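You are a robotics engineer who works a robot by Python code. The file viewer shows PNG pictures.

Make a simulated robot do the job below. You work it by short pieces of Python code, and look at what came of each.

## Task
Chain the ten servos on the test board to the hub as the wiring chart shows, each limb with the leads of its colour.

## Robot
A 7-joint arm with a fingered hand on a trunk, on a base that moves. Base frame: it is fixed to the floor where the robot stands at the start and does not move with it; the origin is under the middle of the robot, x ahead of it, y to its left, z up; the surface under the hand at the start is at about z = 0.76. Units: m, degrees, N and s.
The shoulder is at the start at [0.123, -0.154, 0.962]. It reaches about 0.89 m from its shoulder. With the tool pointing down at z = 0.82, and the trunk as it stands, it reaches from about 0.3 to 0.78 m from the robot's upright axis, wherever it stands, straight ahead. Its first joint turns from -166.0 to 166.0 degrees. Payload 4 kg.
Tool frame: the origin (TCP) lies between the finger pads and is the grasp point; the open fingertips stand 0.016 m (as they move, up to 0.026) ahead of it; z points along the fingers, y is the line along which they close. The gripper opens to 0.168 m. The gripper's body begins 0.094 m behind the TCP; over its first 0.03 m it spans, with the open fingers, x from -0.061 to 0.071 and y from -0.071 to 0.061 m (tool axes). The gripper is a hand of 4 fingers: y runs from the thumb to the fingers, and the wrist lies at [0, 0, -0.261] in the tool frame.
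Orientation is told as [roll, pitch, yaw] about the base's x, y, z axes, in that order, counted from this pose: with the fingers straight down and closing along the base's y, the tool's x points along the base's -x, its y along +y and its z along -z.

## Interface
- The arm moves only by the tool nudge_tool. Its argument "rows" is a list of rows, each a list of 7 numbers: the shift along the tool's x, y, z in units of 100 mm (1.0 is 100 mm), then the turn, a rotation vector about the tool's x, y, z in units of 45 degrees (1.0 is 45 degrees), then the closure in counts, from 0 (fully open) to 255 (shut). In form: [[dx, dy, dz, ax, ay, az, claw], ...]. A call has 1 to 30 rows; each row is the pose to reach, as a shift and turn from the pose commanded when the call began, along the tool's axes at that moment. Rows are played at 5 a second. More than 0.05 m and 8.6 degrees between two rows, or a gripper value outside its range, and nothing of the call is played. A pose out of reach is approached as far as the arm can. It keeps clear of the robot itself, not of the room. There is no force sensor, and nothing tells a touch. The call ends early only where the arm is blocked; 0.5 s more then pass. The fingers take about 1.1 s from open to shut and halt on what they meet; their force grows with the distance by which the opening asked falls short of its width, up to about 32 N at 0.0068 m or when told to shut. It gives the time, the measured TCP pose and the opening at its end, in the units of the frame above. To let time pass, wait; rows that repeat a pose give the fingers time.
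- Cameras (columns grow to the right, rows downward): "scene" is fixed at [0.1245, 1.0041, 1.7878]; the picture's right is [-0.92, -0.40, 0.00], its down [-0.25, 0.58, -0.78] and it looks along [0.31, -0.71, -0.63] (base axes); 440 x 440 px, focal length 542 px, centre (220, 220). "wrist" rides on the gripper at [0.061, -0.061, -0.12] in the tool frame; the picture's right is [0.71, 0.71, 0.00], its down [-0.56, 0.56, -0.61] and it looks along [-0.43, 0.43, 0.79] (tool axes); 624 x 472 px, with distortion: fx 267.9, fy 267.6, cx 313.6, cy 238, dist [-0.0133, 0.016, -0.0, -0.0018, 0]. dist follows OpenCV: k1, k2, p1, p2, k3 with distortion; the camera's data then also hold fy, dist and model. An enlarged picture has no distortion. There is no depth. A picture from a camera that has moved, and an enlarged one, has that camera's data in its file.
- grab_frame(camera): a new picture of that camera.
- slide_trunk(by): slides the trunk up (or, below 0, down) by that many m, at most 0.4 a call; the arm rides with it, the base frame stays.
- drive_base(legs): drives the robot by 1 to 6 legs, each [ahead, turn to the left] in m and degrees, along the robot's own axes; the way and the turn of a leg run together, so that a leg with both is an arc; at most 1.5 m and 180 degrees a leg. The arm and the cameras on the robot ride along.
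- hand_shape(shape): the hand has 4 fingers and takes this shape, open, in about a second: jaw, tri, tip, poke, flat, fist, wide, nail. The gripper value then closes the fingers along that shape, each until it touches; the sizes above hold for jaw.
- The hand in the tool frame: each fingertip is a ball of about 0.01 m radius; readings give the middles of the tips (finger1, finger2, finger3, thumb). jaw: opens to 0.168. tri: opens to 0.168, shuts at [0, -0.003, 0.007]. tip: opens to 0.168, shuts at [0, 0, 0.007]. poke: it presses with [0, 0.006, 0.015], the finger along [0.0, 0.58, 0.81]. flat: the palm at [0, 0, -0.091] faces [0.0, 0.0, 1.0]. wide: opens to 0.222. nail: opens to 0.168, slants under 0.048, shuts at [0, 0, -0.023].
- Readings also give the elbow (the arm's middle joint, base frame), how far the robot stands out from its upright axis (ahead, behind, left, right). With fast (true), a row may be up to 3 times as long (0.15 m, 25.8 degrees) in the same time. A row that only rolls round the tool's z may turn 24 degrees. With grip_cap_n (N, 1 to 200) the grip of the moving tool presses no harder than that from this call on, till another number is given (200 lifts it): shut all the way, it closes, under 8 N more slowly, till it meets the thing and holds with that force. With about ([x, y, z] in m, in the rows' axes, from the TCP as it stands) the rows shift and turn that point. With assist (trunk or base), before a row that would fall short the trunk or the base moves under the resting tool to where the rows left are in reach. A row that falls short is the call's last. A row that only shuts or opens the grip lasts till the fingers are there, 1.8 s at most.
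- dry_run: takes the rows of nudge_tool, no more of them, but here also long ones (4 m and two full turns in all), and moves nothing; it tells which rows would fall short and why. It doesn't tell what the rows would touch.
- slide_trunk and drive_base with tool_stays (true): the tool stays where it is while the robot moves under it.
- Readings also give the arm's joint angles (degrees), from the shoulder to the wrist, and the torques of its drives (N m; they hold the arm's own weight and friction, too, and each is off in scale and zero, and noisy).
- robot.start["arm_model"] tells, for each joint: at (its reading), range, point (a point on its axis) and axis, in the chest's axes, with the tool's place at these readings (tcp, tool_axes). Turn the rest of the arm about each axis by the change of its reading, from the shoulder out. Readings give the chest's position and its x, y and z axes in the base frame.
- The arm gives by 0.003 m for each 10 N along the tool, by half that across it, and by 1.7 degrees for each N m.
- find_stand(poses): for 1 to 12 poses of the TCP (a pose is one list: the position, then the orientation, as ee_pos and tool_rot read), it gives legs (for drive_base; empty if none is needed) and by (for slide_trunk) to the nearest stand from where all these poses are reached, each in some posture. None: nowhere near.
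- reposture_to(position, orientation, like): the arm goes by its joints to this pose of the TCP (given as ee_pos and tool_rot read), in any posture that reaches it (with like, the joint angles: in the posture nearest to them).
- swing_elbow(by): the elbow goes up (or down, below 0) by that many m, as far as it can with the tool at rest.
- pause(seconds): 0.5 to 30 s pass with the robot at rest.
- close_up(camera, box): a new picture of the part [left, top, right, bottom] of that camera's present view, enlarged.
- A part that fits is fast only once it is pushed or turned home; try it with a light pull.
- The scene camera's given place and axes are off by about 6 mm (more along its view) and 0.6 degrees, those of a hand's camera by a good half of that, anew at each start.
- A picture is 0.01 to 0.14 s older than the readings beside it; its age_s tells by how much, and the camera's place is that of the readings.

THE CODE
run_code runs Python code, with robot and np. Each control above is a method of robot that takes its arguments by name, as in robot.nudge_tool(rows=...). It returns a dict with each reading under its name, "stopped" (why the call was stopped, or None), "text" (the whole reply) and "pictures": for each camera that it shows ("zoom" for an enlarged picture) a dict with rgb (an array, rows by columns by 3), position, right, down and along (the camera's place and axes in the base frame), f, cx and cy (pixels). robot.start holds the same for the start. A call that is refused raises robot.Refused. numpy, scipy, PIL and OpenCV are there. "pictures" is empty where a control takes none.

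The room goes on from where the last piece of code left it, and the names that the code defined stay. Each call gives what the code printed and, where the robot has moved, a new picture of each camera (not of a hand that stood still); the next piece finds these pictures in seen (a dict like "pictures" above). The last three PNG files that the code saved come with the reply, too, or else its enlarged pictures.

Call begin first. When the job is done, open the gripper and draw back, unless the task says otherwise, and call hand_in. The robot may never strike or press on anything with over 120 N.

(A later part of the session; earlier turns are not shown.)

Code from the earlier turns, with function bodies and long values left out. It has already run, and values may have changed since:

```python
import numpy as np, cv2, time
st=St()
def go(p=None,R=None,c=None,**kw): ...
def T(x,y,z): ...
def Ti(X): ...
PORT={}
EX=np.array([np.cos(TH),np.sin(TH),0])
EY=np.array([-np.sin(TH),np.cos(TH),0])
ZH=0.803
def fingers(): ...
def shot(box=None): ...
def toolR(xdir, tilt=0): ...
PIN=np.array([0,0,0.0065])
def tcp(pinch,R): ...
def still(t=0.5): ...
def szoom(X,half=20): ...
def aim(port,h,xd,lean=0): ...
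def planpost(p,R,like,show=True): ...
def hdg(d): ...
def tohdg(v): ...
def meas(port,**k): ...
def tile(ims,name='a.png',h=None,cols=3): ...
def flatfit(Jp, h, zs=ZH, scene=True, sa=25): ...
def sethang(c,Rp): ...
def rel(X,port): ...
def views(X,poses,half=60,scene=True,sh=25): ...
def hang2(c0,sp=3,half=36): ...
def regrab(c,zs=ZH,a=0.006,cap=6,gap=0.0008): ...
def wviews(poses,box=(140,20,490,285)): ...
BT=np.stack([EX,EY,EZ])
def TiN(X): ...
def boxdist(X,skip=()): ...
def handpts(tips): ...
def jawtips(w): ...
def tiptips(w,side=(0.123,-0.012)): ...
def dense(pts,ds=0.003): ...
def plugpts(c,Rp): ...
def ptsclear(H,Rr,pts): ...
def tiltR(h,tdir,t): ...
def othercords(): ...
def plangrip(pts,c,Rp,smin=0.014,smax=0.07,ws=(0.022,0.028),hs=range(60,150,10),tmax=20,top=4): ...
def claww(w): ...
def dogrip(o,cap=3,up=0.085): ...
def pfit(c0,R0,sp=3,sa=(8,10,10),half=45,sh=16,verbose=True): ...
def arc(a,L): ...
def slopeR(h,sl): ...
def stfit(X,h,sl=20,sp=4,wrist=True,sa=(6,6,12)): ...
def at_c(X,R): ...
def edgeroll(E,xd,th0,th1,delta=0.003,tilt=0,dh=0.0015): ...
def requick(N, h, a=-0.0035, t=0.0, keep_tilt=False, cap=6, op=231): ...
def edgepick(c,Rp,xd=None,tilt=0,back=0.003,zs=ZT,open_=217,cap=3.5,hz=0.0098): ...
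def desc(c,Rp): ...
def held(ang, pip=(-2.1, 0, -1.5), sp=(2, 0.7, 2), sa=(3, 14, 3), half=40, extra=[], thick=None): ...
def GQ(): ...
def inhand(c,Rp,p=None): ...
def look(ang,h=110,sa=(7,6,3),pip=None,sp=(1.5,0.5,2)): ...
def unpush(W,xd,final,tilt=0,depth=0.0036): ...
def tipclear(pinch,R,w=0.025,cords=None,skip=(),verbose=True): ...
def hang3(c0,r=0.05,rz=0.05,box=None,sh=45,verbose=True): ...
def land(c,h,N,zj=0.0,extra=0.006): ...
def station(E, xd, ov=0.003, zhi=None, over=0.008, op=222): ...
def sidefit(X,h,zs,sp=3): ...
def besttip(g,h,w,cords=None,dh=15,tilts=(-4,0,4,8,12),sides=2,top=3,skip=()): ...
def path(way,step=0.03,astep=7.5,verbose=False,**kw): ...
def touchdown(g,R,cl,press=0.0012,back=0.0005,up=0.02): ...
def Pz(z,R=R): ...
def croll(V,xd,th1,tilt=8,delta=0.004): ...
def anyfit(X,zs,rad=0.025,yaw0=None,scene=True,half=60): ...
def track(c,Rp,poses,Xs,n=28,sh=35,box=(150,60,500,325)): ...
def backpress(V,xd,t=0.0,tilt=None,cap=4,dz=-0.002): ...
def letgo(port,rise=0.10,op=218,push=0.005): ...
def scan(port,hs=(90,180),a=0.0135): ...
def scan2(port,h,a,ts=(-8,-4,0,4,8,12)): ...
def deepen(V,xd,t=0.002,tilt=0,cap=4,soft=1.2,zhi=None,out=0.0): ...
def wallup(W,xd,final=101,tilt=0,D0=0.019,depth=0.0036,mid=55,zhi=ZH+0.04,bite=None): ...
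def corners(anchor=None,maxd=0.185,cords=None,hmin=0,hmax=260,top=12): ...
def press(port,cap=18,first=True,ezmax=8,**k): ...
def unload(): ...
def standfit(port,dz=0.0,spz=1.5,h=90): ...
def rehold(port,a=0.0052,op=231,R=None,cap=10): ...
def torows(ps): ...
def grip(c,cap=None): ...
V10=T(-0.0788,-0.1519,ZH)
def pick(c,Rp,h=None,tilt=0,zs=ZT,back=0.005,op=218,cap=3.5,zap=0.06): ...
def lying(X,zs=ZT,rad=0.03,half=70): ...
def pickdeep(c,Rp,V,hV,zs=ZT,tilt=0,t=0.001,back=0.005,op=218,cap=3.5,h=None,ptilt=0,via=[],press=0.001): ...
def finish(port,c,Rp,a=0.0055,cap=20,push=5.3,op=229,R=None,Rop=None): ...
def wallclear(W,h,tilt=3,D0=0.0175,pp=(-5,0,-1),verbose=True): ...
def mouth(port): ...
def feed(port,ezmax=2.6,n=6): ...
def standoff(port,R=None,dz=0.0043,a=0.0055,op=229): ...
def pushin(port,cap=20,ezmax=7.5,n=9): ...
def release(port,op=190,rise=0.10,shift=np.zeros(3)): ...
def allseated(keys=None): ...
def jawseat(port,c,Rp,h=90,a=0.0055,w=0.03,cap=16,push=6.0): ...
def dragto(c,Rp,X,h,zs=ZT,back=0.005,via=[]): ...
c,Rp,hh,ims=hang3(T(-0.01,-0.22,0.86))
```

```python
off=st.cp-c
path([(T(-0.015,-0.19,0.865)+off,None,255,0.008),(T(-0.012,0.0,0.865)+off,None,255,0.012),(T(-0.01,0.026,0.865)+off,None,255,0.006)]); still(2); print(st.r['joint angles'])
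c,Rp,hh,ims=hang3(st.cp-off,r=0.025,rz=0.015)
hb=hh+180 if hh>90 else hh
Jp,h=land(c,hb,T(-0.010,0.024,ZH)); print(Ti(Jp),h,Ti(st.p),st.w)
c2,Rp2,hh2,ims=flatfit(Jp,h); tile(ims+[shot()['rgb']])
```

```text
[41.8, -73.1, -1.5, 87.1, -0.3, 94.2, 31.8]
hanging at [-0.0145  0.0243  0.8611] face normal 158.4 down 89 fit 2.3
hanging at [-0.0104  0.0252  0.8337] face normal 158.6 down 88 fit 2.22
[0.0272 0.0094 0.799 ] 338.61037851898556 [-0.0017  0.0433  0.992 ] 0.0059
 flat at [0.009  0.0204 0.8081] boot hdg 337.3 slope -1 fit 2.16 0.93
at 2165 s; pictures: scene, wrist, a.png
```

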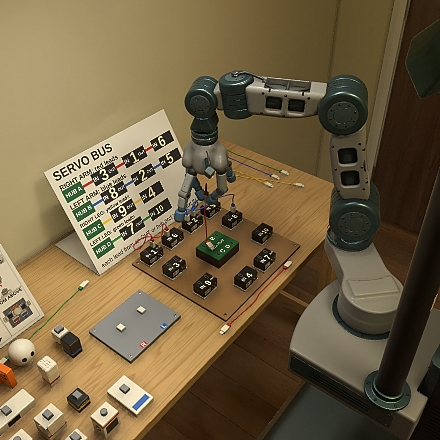

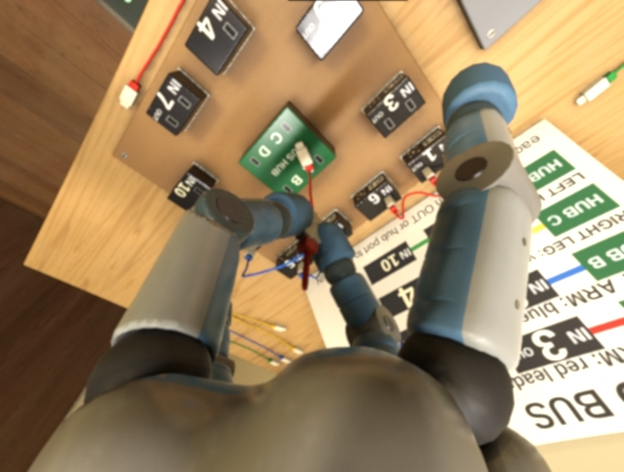

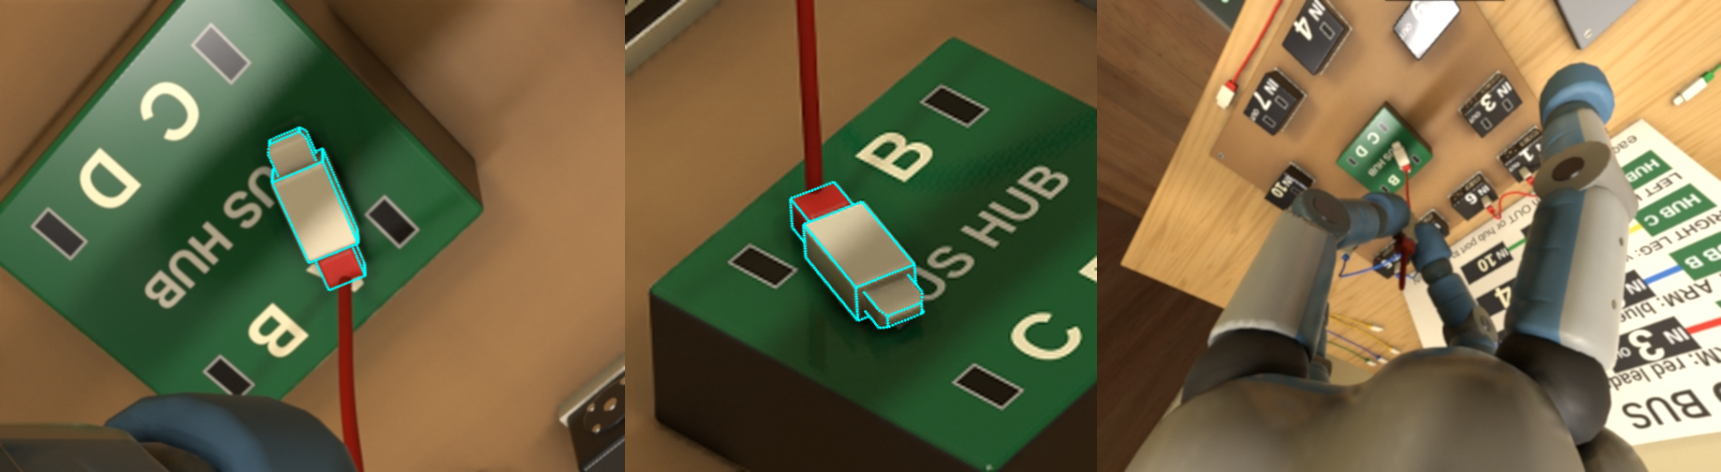

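```python
st.ct,st.Rt,st.d=st.hold; grip(255,cap=4.5)
path([(T(0.04,0.09,0.945),None,255,0.01),(T(0.095,0.125,0.89),None,255,0.008),(T(0.128,0.139,0.862),toolR(hdg(89),2),255,0.006)]); still()
ims=look(87,None,sp=(2,0.5,1.5)); tile(ims+[szoom(T(0.09,0.09,0.83),36)['rgb'],shot([150,40,500,305])['rgb']],cols=4); print(np.round(st.tips*1000,1).tolist())
```

```text
fit 1.3 0.74 {'pip': array([-1.9, -0.5,  2.3]), 'ang': 89.8, 'skew': array([1.7, 2.2]), 'down': 87.6} w 0.0048
[[105.7, 0.0, 0.9], [-0.2, 11.2, 5.1], [-105.2, -0.5, 1.8], [1.0, -12.1, 6.2]]
at 2173 s; pictures: scene, wrist, a.png
```

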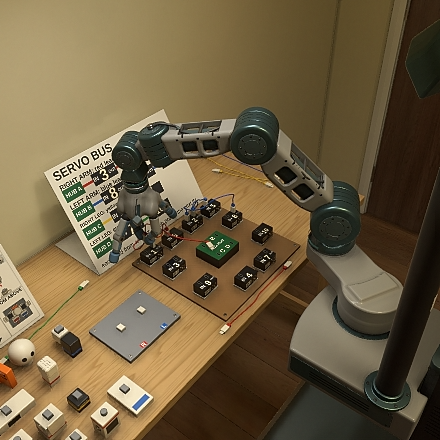

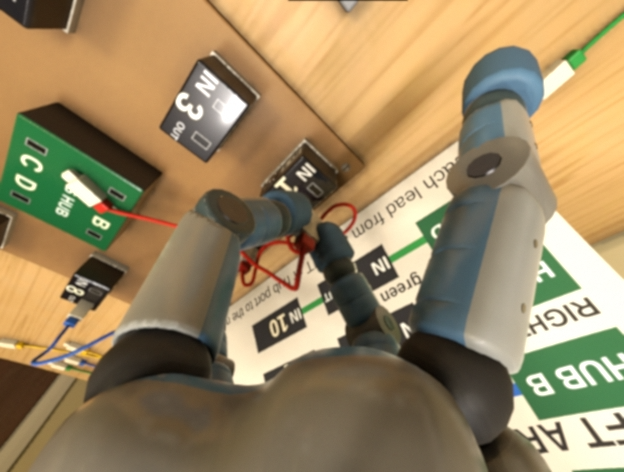

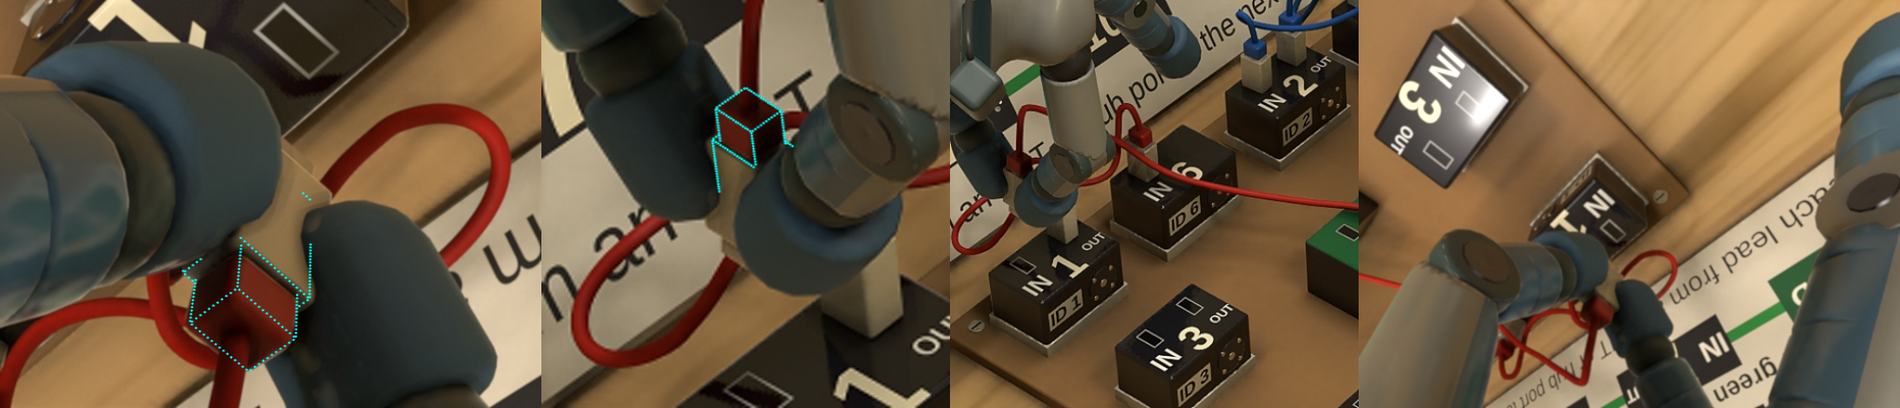

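```python
_fingers=fingers
def fingers():
    out=[]
    for i,(A,B,r) in enumerate(_fingers()):
        if i%2==0:
            u=(B-A)/np.linalg.norm(B-A); out+=[(A+0.0005*u,A+0.014*u,0.0093),(A+0.014*u,B,0.0108)]
        else: out.append((A,B,r))
    return out
st.d['pip']=np.array([-1,0,1.5]); ims=look(86,None,sp=(2,0.5,1.5),sa=(6,6,3)); ims+=look(st.d['ang'],None,sp=(1.5,0.5,1.0),sa=(5,4,3)); tile(ims,cols=4)
```

```text
fit 1.1 0.49 {'pip': array([-1.6, -0.2,  0.8]), 'ang': 82.2, 'skew': array([2.6, 2.3]), 'down': 83.6} w 0.0047
fit 1.1 0.43 {'pip': array([-1.4, -0. ,  0.5]), 'ang': 82.3, 'skew': array([0.4, 2. ]), 'down': 84.2} w 0.0042
at 2174 s; pictures: scene, wrist, a.png
```

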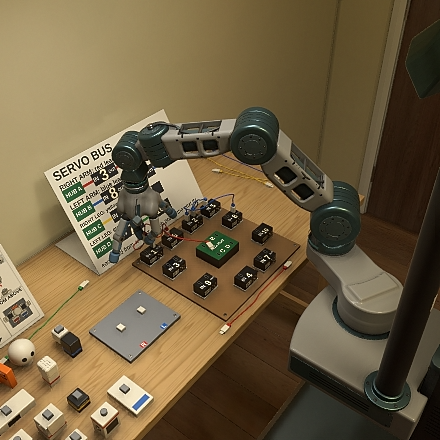

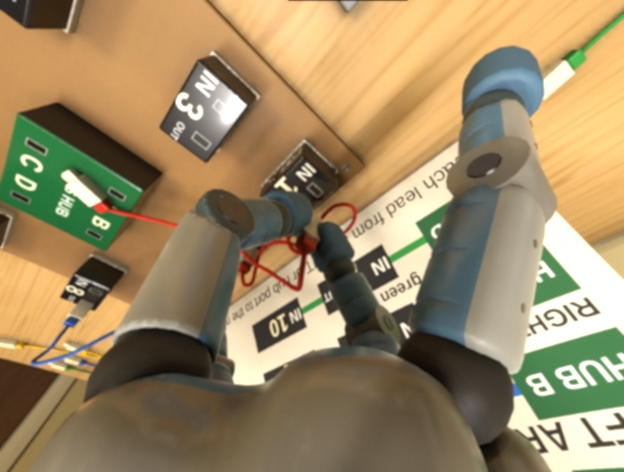

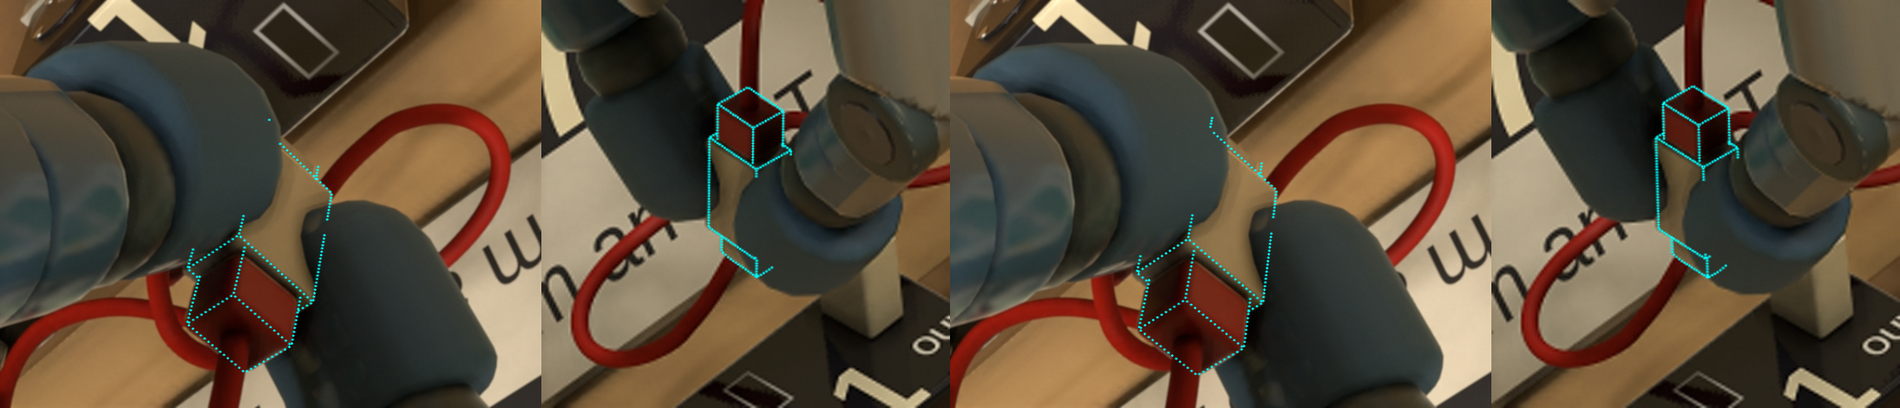

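```python
pp,R=aim('1i',0.014,hdg(89)); tipclear(pp+R@PIN-[0,0,0.017],R,0.005); print(tohdg(R[:,0]))
path([(pp+[0,0,0.008],R,255,0.005),(pp,R,255,0.004)],astep=3); still()
ims=meas('1i'); tile(ims+[szoom(T(0.12,0.11,0.82),24)['rgb']])
```

```text
clear f1,f2,f3,th [[50.1, 5.5, 29.1, 5.3], [43.0, 5.5, 13.5, 5.3], [36.8, 5.5, -1.5, 5.3]]
91.0026835703311
  tip [-0.7  1.3 14.8] lean [ 1.3 -0.8] yaw -0.5 pip [-0.7 -0.1  0.2] ang 83.2 cc 0.43 err [-0.5  0.9 -0.5]
at 2176 s; pictures: scene, wrist, a.png
```

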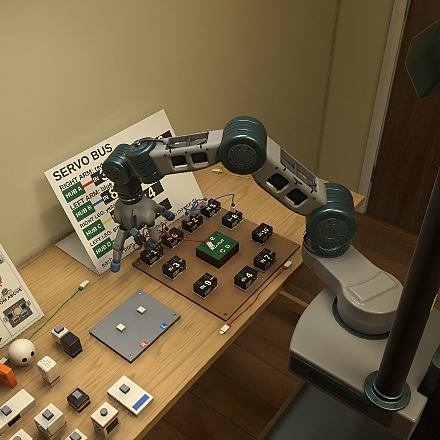

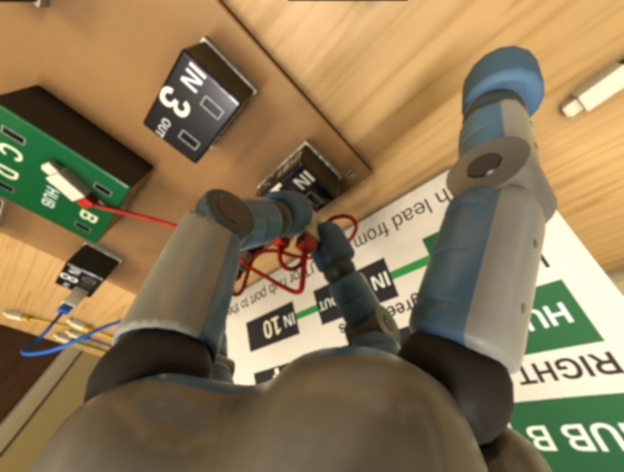

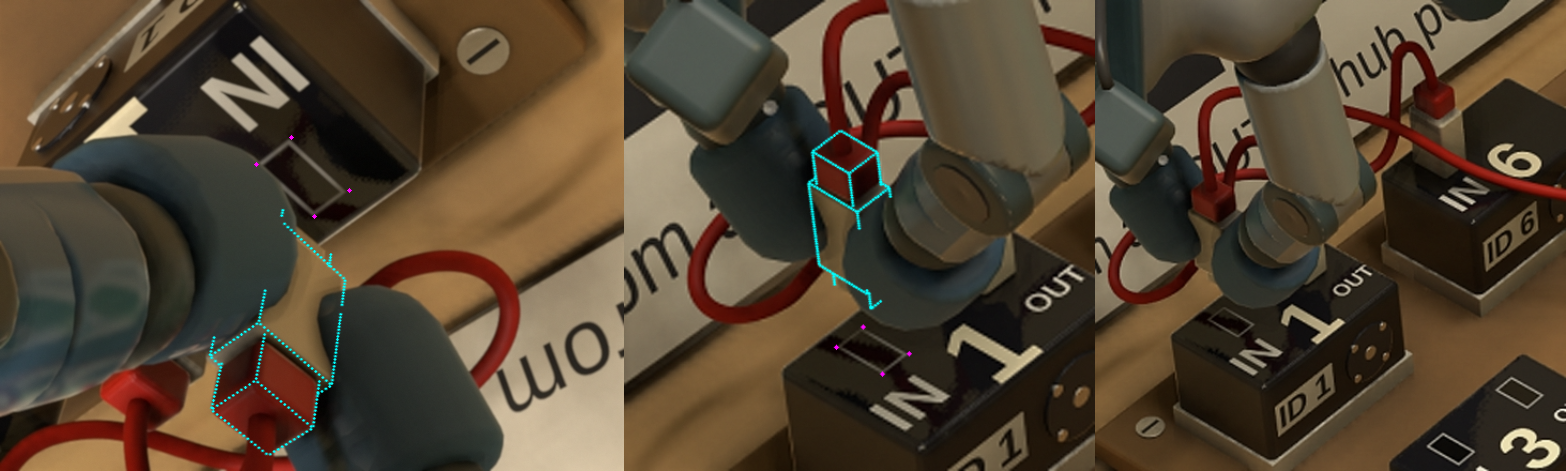

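```python
def feed(port,tz=-2.6):
    z0=st.p[2]; t0=st.e[2]; dv=-0.5*(st.e[0]*EX+st.e[1]*EY)/1000; go(st.cp+dv); log=[]
    for i in range(5):
        go(st.cp-[0,0,0.0014]); still(); e=BT@(st.p-st.cp)*1000; t=t0+(st.p[2]-z0)*1000; log.append((round(float(t),1),round(float(e[2]),1)))
        if e[2]>2.2 or t<tz+0.6: break
    print('  feed',log,'w',st.w); ims=meas(port); st.dz=(st.e[2]+7)/1000; return ims
ims=mouth('1i'); ims=feed('1i'); tile(ims+[szoom(PORT['6i']+[0,0,0.02],18)['rgb']])
```

```text
tip [-1.1 -0.1  4.3] lean [ 0.2 -1.8] yaw -0.6 pip [-0.2 -0.7 -0.1] ang 84.3 cc 0.35 err [-2.4  2.3 -0.3]
  tip [0.1 0.1 0.9] lean [0.  0.2] yaw -0.8 pip [-0.  -0.8 -0.3] ang 82.3 cc 0.34 err [-1.4 -0.5 -0.7]
  feed [(0.3, 0.1), (-2.1, -0.9)] w 0.0043
  tip [ 0.7 -0.2 -1.1] lean [-0.1  0.9] yaw -1.1 pip [ 0.8 -0.8 -0.5] ang 81.6 cc 0.46 err [ 0.4  1.  -0.9]
at 2183 s; pictures: scene, wrist, a.png
```

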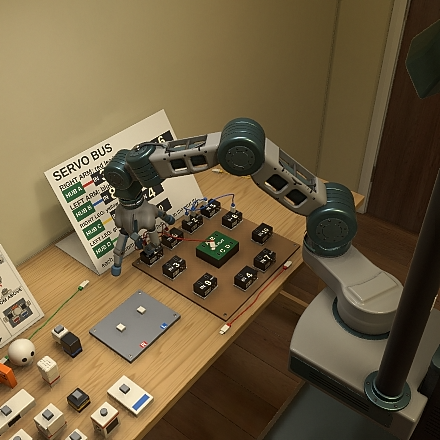

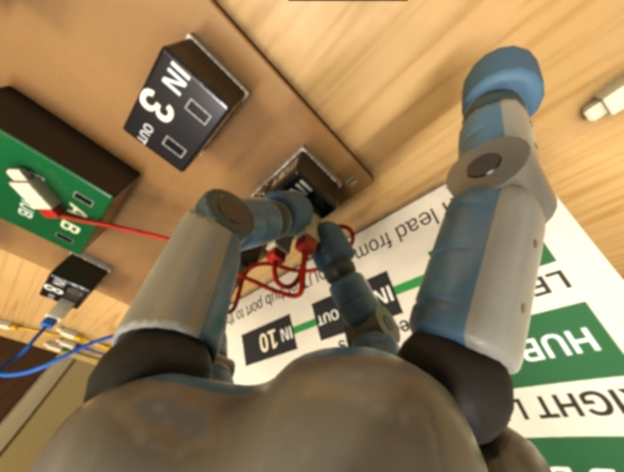

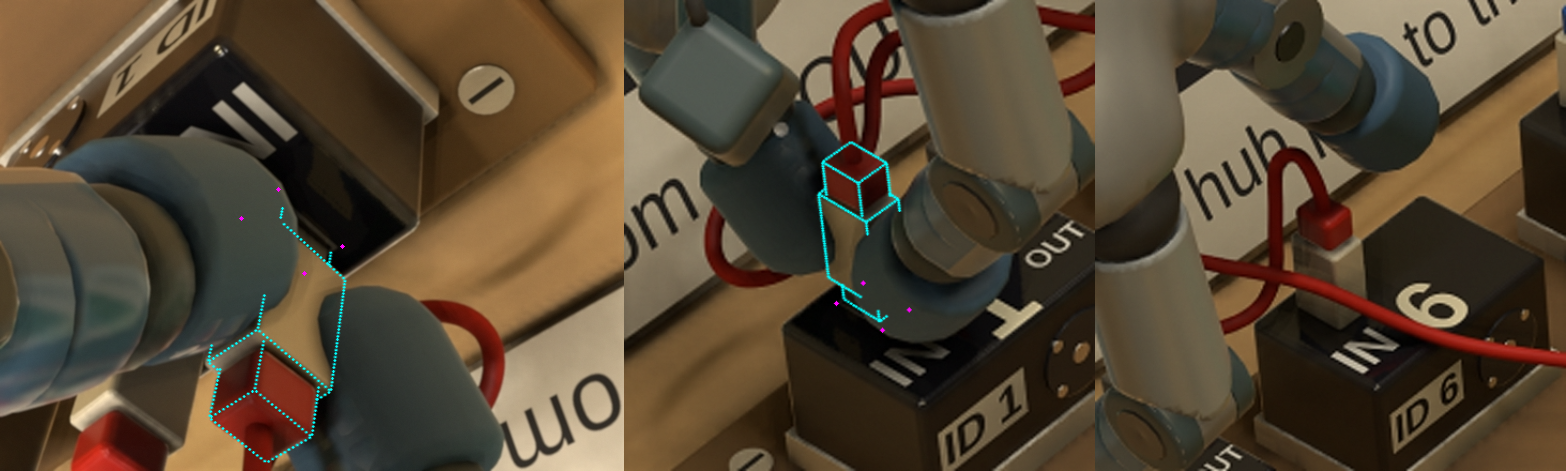

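```python
c,Rp,ims=pushin('1i',cap=16); tile(ims+[szoom(PORT['6i']+[0,0,0.02],18)['rgb']])
```

```text
ez 0.0 hp 14.0 tip [-0.6  0.9 -1.9] lean [-2.2  2.7] yaw -4.9 w 0.0049
  ez 2.0 hp 14.2 tip [ 0.3  0.  -1.7] lean [-0.4  0.4] yaw -0.8 w 0.0049
  ez 3.7 hp 14.1 tip [-0.4 -0.1 -2.4] lean [-2.1 -0.3] yaw -1.0 w 0.0047
  ez 4.7 hp 13.3 tip [-0.5  0.1 -3. ] lean [-2.3 -1. ] yaw -0.2 w 0.0048
  ez 5.7 hp 12.5 tip [-0.1 -0.1 -3.2] lean [-1.5 -1.1] yaw -2.8 w 0.0053
  ez 6.3 hp 11.3 tip [-0.3 -0.3 -4.1] lean [-0.6 -0.4] yaw -1.2 w 0.0051
  ez 7.9 hp 11.1 tip [-0.2 -0.3 -4.1] lean [-0.4 -0.2] yaw -1.3 w 0.0054
at 2192 s; pictures: scene, wrist, a.png
```

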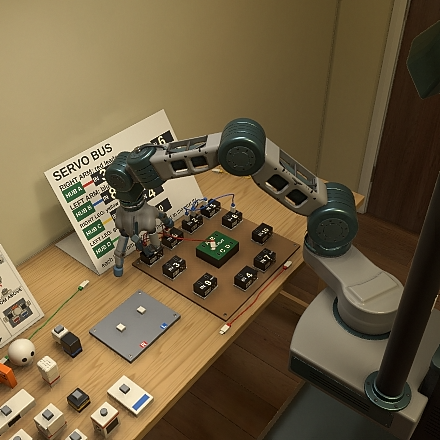

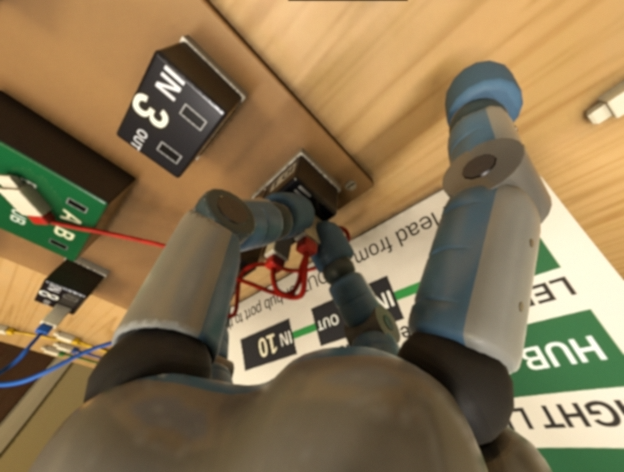

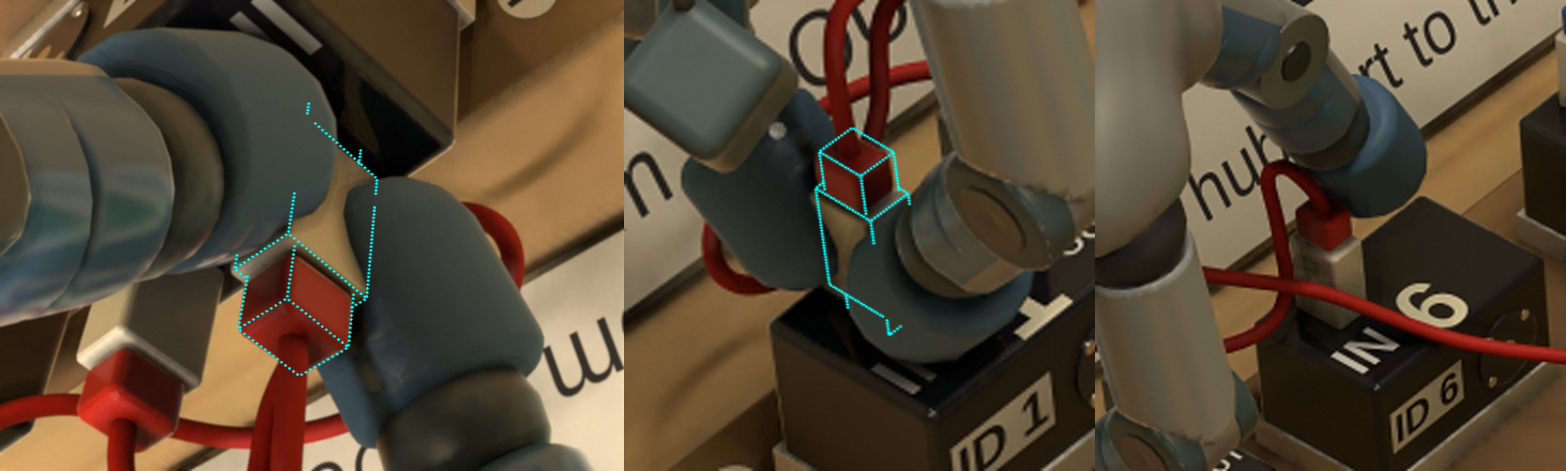

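```python
def regrip(port,c,Rp,a=0.0058,cap=10,R=None):
    R=st.cR if R is None else R; err=st.p-st.cp
    go(tcp(c-a*Rp[:,0],R)-0.7*err,R,step=0.002,astep=3); still(); grip(255,cap=cap); still(0.6); sethang(c,Rp)
    tip=(Ti(c+0.017*Rp[:,0])-Ti(PORT[port])); st.dz=tip[2]+0.007; print('  regrip w',st.w,inhand(c,Rp))
c,Rp,ims=standoff('1i',toolR(hdg(87),9.5),dz=0.003,op=224)
regrip('1i',c,Rp); c,Rp,i2=pushin('1i',cap=20); tile(ims+i2+[szoom(PORT['6i']+[0,0,0.02],18)['rgb']])
```

```text
stand tip [-0.8  0.5 -3.9] rot [-0.9  1.8  0.9] fit 1.39 0.62
  regrip w 0.0061 {'pip': array([-5.2, -0.6, -0.6]), 'ang': 82.2, 'skew': array([-0.9, -3.9]), 'down': 88.0}
  ez 0.7 hp 18.2 tip [ 0.1  0.1 -4.2] lean [-1.  -1.3] yaw -0.5 w 0.0062
  ez 2.2 hp 17.9 tip [ 0.2  0.1 -4.7] lean [-1.5 -1.4] yaw -1.7 w 0.0063
  ez 2.6 hp 16.5 tip [-0.3  0.3 -5.1] lean [-0.8 -2.3] yaw -1.5 w 0.0062
  ez 3.7 hp 15.8 tip [ 0.3  0.1 -6.7] lean [-0.4 -1.5] yaw -1.9 w 0.0062
  ez 5.0 hp 15.3 tip [ 0.4 -0.1 -6.9] lean [-0.2 -2.4] yaw -2.2 w 0.0066
at 2206 s; pictures: scene, wrist, a.png
```

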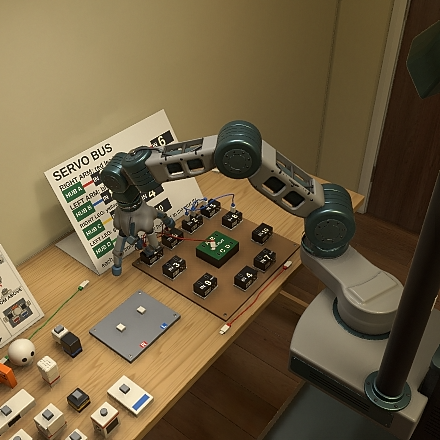

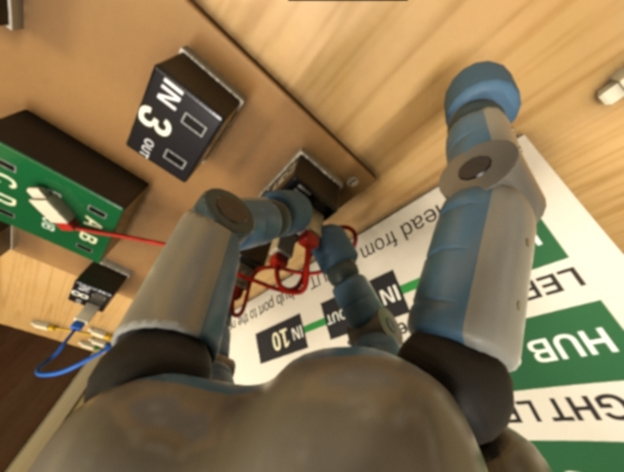

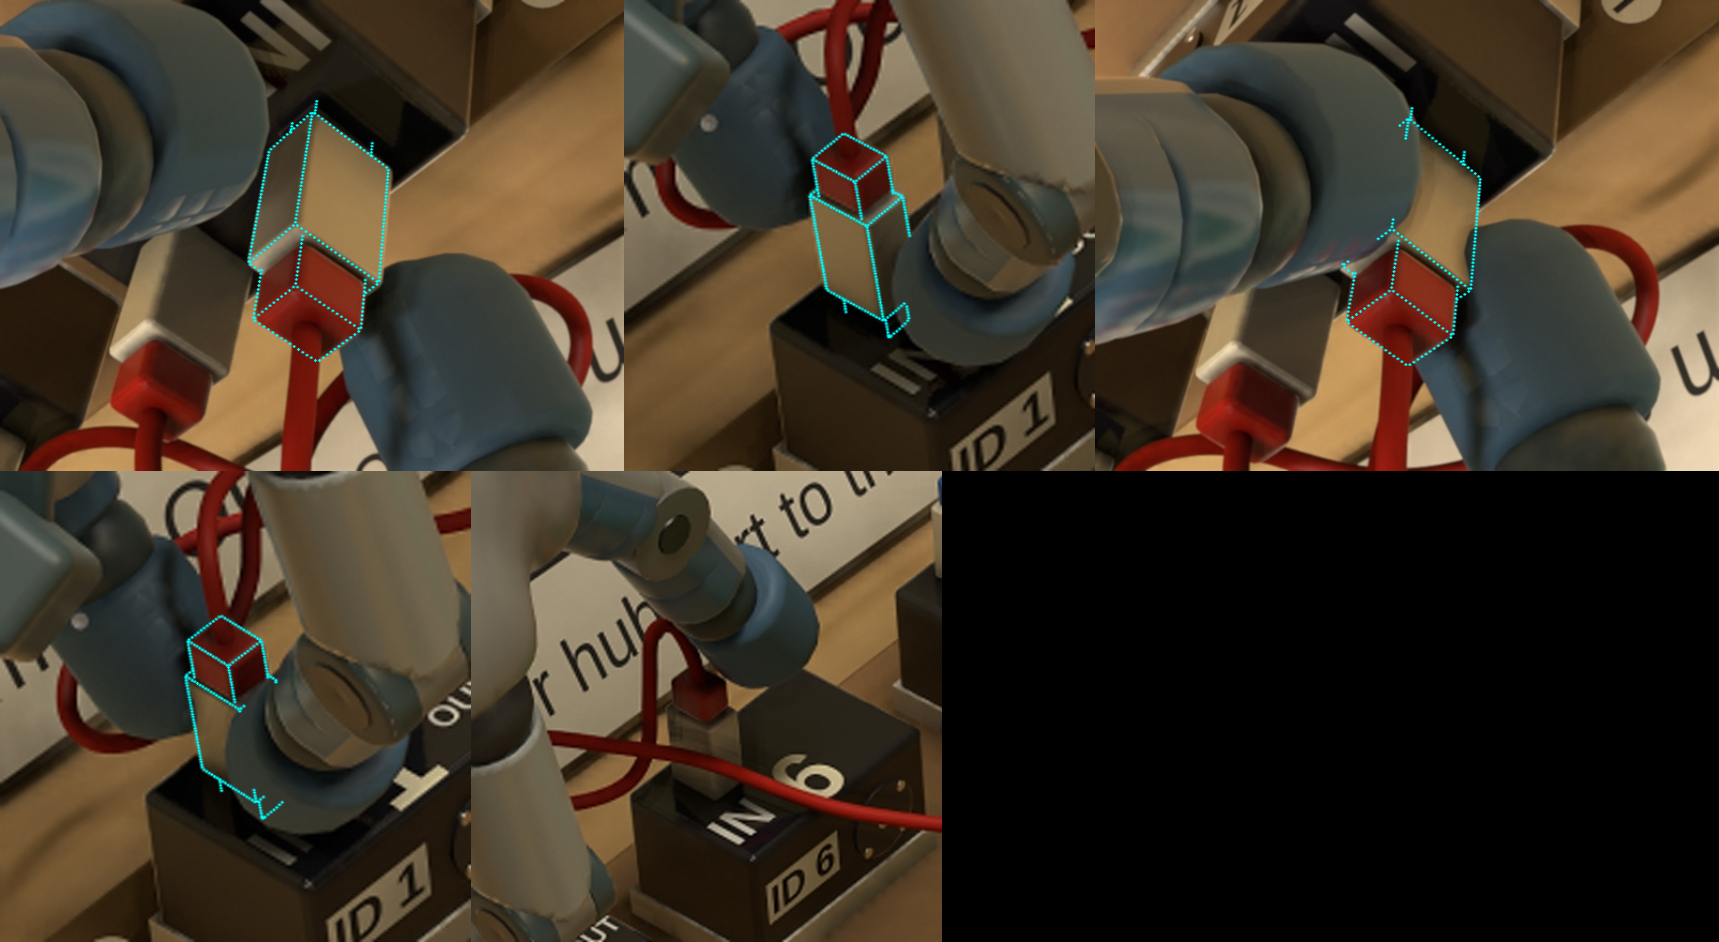

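```python
go(st.cp-0.0006*EY-[0,0,0.0012]); still(); print(np.round(BT@(st.p-st.cp)*1000,1))
release('1i',op=210,rise=0.11,shift=0.004*EY); go(T(0.03,0.03,0.96),toolR(hdg(150)),218,step=0.02); still()
c,Rp,ims=anyfit(T(0.012,0.025,ZH),ZH)
pts,im2=track(c,Rp,[(T(0.06,0.10,0.96),110)],T(0.08,0.08,0.82),n=29,sh=36,box=(150,20,500,285))
tile(ims+im2+allseated(['1i','1o','6i']),cols=4)
```

```text
[-1.6  0.1  5.9]
  JOINTS [ -6.6 -22.9  32.7  68.1  53.8  80.3 -20.1]
 plug [0.0038 0.0139 0.8071] hdg 135.1 slope -0.7 width elev -3.4 normal elev 86.5
  fit 2.18 3.11 side False
 cord 1.97 [[14, 4, 807], [43, 14, 804], [72, 28, 801], [100, 43, 802], [123, 61, 815], [143, 82, 827], [150, 111, 838], [137, 136, 845]]
1i seat dz -0.1 tilt [-0.5  0.7 -0.8] fit 1.27 0.84
1o seat dz -0.5 tilt [-1.1 -3.4  3.1] fit 1.48 0.48
6i seat dz -0.4 tilt [-0.5 -0.5  0.4] fit 1.25 0.41
at 2219 s; pictures: scene, wrist, a.png
```

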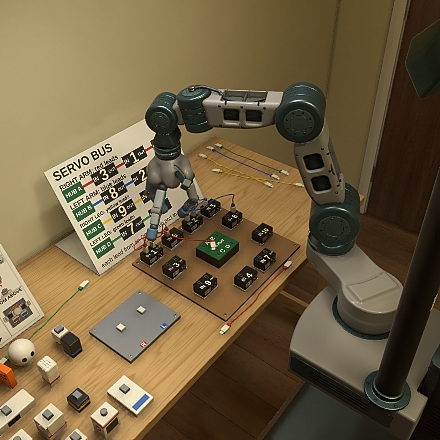

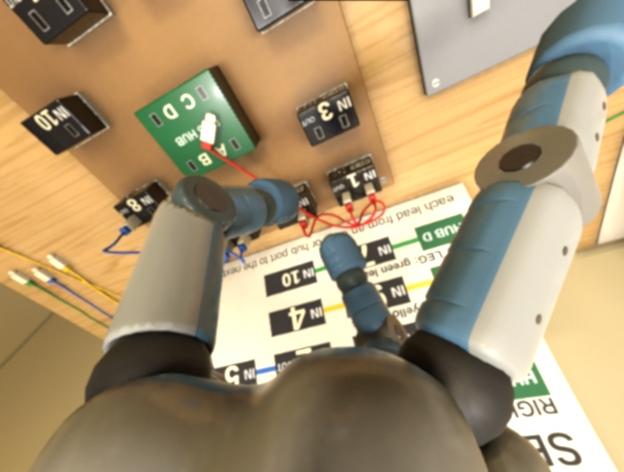

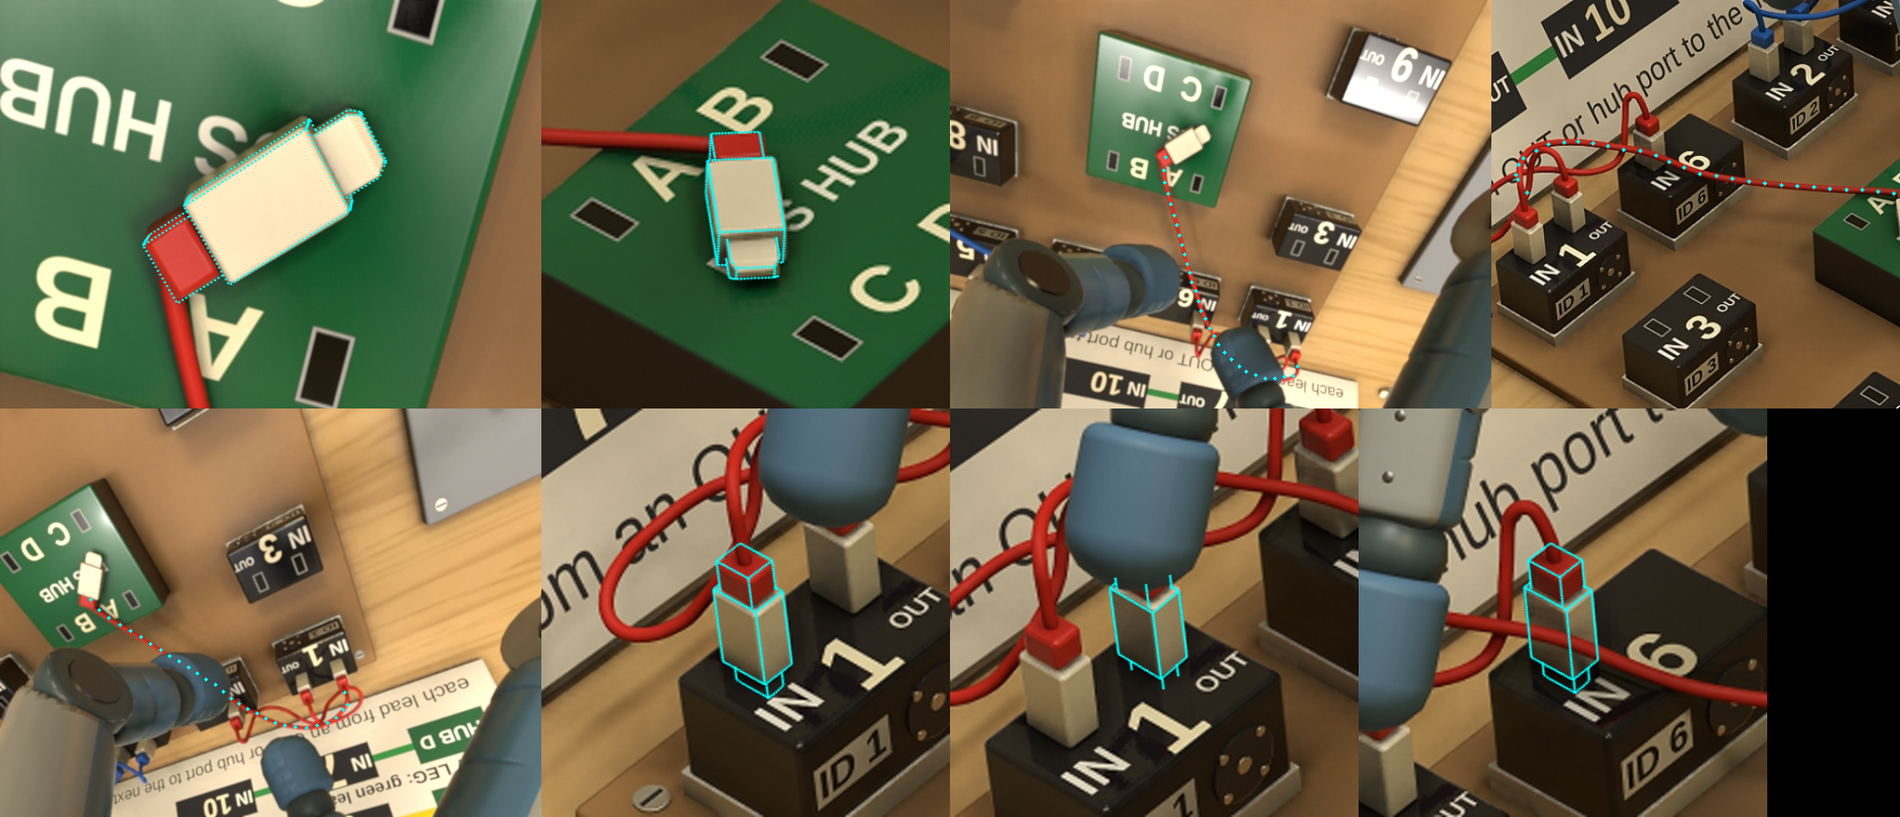

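```python
print(st.r['joint angles'])
P=T(0.01,0.012,0.96); R=toolR(hdg(135))
q2,e,dev=planpost(P,R,[45,-75,20,85,0,75,-15])
```

```text
[27.3, -53.6, 14.1, 89.2, 0.3, 76.8, 6.2]
[ 45.  -65.8   6.1  99.5  -0.   74.4 -23.7] 6.38426959212739e-07 range [0.01  0.012 0.96 ] [0.0588 0.0995 0.9606]
at 2219 s; pictures: none, as the robot has not moved
```

```python
go(T(0.01,0.012,0.92),toolR(hdg(135)),218,step=0.02); still()
c,Rp,i0=lying(c,ZH,0.005,30); tipclear(c-0.005*Rp[:,0]+[0,0,0.0063],toolR(Rp[:,0]),0.0245,dense(pts[2:]))
V3=T(0.0267,0.0983,ZH)
via=[(T(0.007,0.016,0.838),toolR(hdg(140)),255,0.008),(T(0.008,0.035,0.84),toolR(hdg(185)),255,0.008),(T(0.014,0.07,0.838),toolR(hdg(222),2),255,0.01)]
ims=pickdeep(c,Rp,V3,225,zs=ZH,tilt=2,via=via); tile(ims+[szoom(T(0.08,0.10,0.82),30)['rgb']],cols=4)
```

```text
plug at [0.0033 0.0134 0.807 ] heading in table frame 135.0 fit 0.85 2.38 0.98
 clear f1,f2,f3,th [[18.7, 0.1, 22.4, 0.1], [112.1, 9.5, 95.2, 29.4], [12.3, 0.1, 19.4, 0.1], [112.1, 9.5, 81.7, 29.4], [13.0, 0.1, 23.2, 0.1], [104.0, 9.5, 68.5, 29.4]]
pick err [-1.   0.   2.1] [-0.7  0.2  1.9] w 0.0073 [[13.6, 6.1], [-12.9, 6.6]]
 deepen err [-1.8 -0.   0.7] 0.0067 0.0058
fit 1.54 0.69 {'pip': array([-4.9,  0.2, -0.2]), 'ang': 7.7, 'skew': array([-1.5,  1.5]), 'down': 9.9} w 0.0064
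at 2238 s; pictures: scene, wrist, a.png
```

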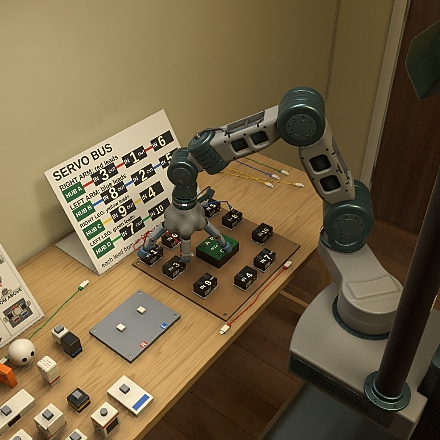

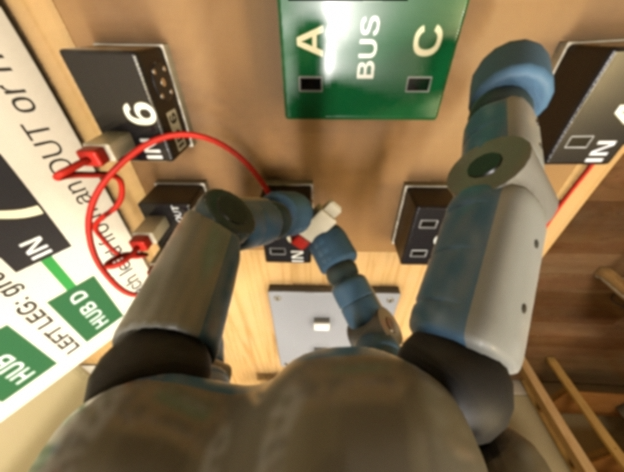

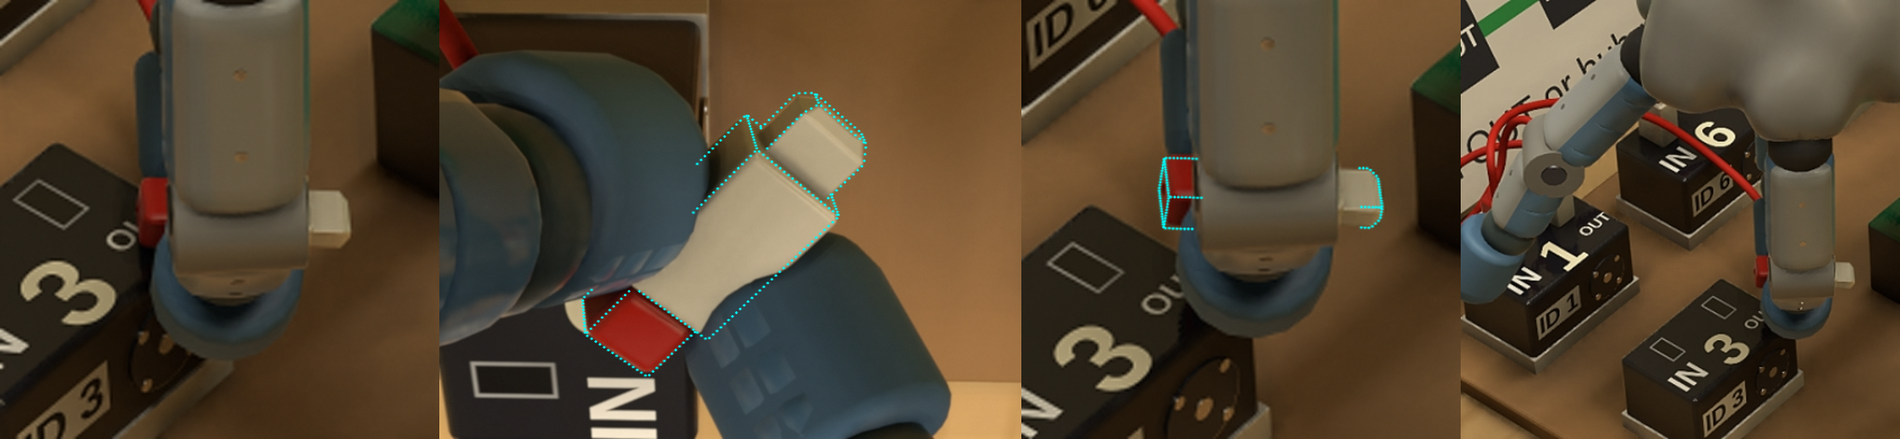

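```python
W=T(0.055,0.0985,ZH); wallclear(W,90,2)
path([(T(0.025,0.085,0.875),toolR(hdg(215)),255,0.008),(T(0.03,0.065,0.88),toolR(hdg(130)),255,0.008),(T(0.05,0.065,0.86),toolR(hdg(90),2),255,0.008),(T(0.055,0.072,0.838),None,255,0.006)],astep=6); still()
ims=look(8,None); tile(ims+[szoom(T(0.08,0.07,0.82),30)['rgb'],shot([120,60,470,325])['rgb']],cols=4)
```

```text
wall [0.055  0.0985] 90 2 [ 8.2 -1.8  4.   2.7]
fit 1.3 0.8 {'pip': array([-4.4,  0.8,  1.3]), 'ang': 8.0, 'skew': array([-0.4,  3.3]), 'down': 9.9} w 0.0064
at 2247 s; pictures: scene, wrist, a.png
```

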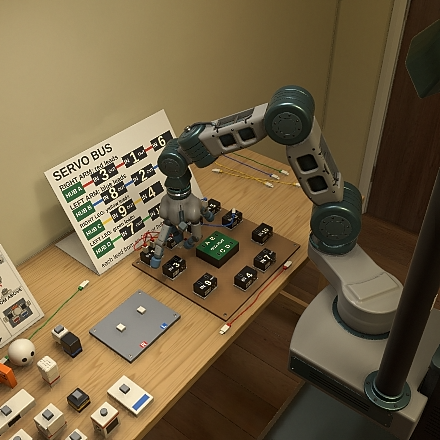

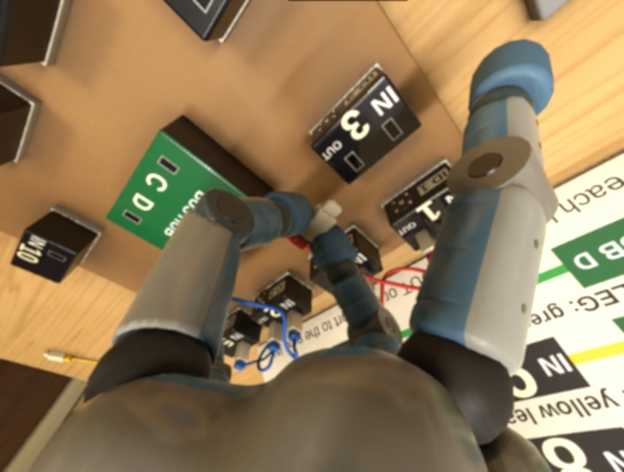

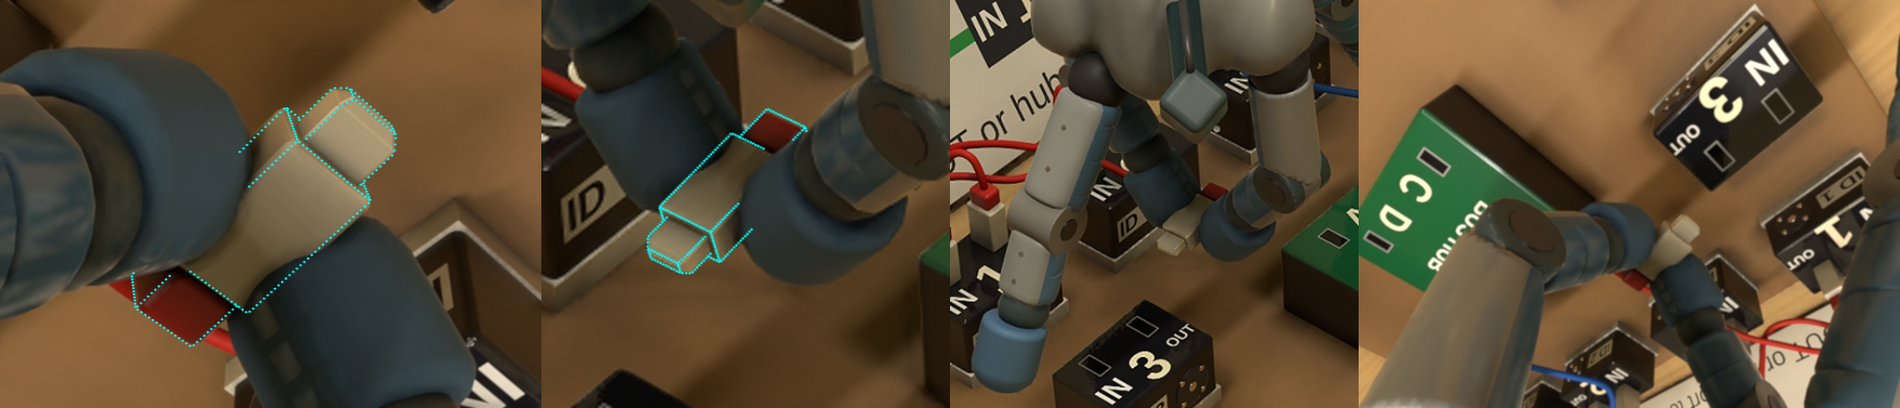

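```python
for x,h in ((0.052,92),(0.050,93),(0.049,94)): wallclear(T(x,0.0985,ZH),h,2,D0=0.016,pp=(-4.5,0,0.5))
st.d['pip']=np.array([-4.6,0.4,0.6])
a=wallup(T(0.051,0.0985,ZH),hdg(92),final=96,tilt=2,D0=0.016,zhi=0.834)
go(T(0.05,0.085,0.855),toolR(hdg(90)),step=0.008)
ims=look(90,None,sa=(7,10,3),sp=(2,0.5,2)); tile(ims+[szoom(T(0.08,0.08,0.83),30)['rgb']])
```

```text
wall [0.052  0.0985] 92 2 [11.   2.3  5.6  5.7]
 wall [0.05   0.0985] 93 2 [11.   3.8  5.9  5.7]
 wall [0.049  0.0985] 94 2 [11.   4.6  7.2  5.7]
 wall err [-1.5  1.3 -0.8] 0.0061
fit 0.98 0.4 {'pip': array([-1.9,  0.1,  1.9]), 'ang': 87.6, 'skew': array([0.6, 3.2]), 'down': 87.5} w 0.0061
at 2258 s; pictures: scene, wrist, a.png
```

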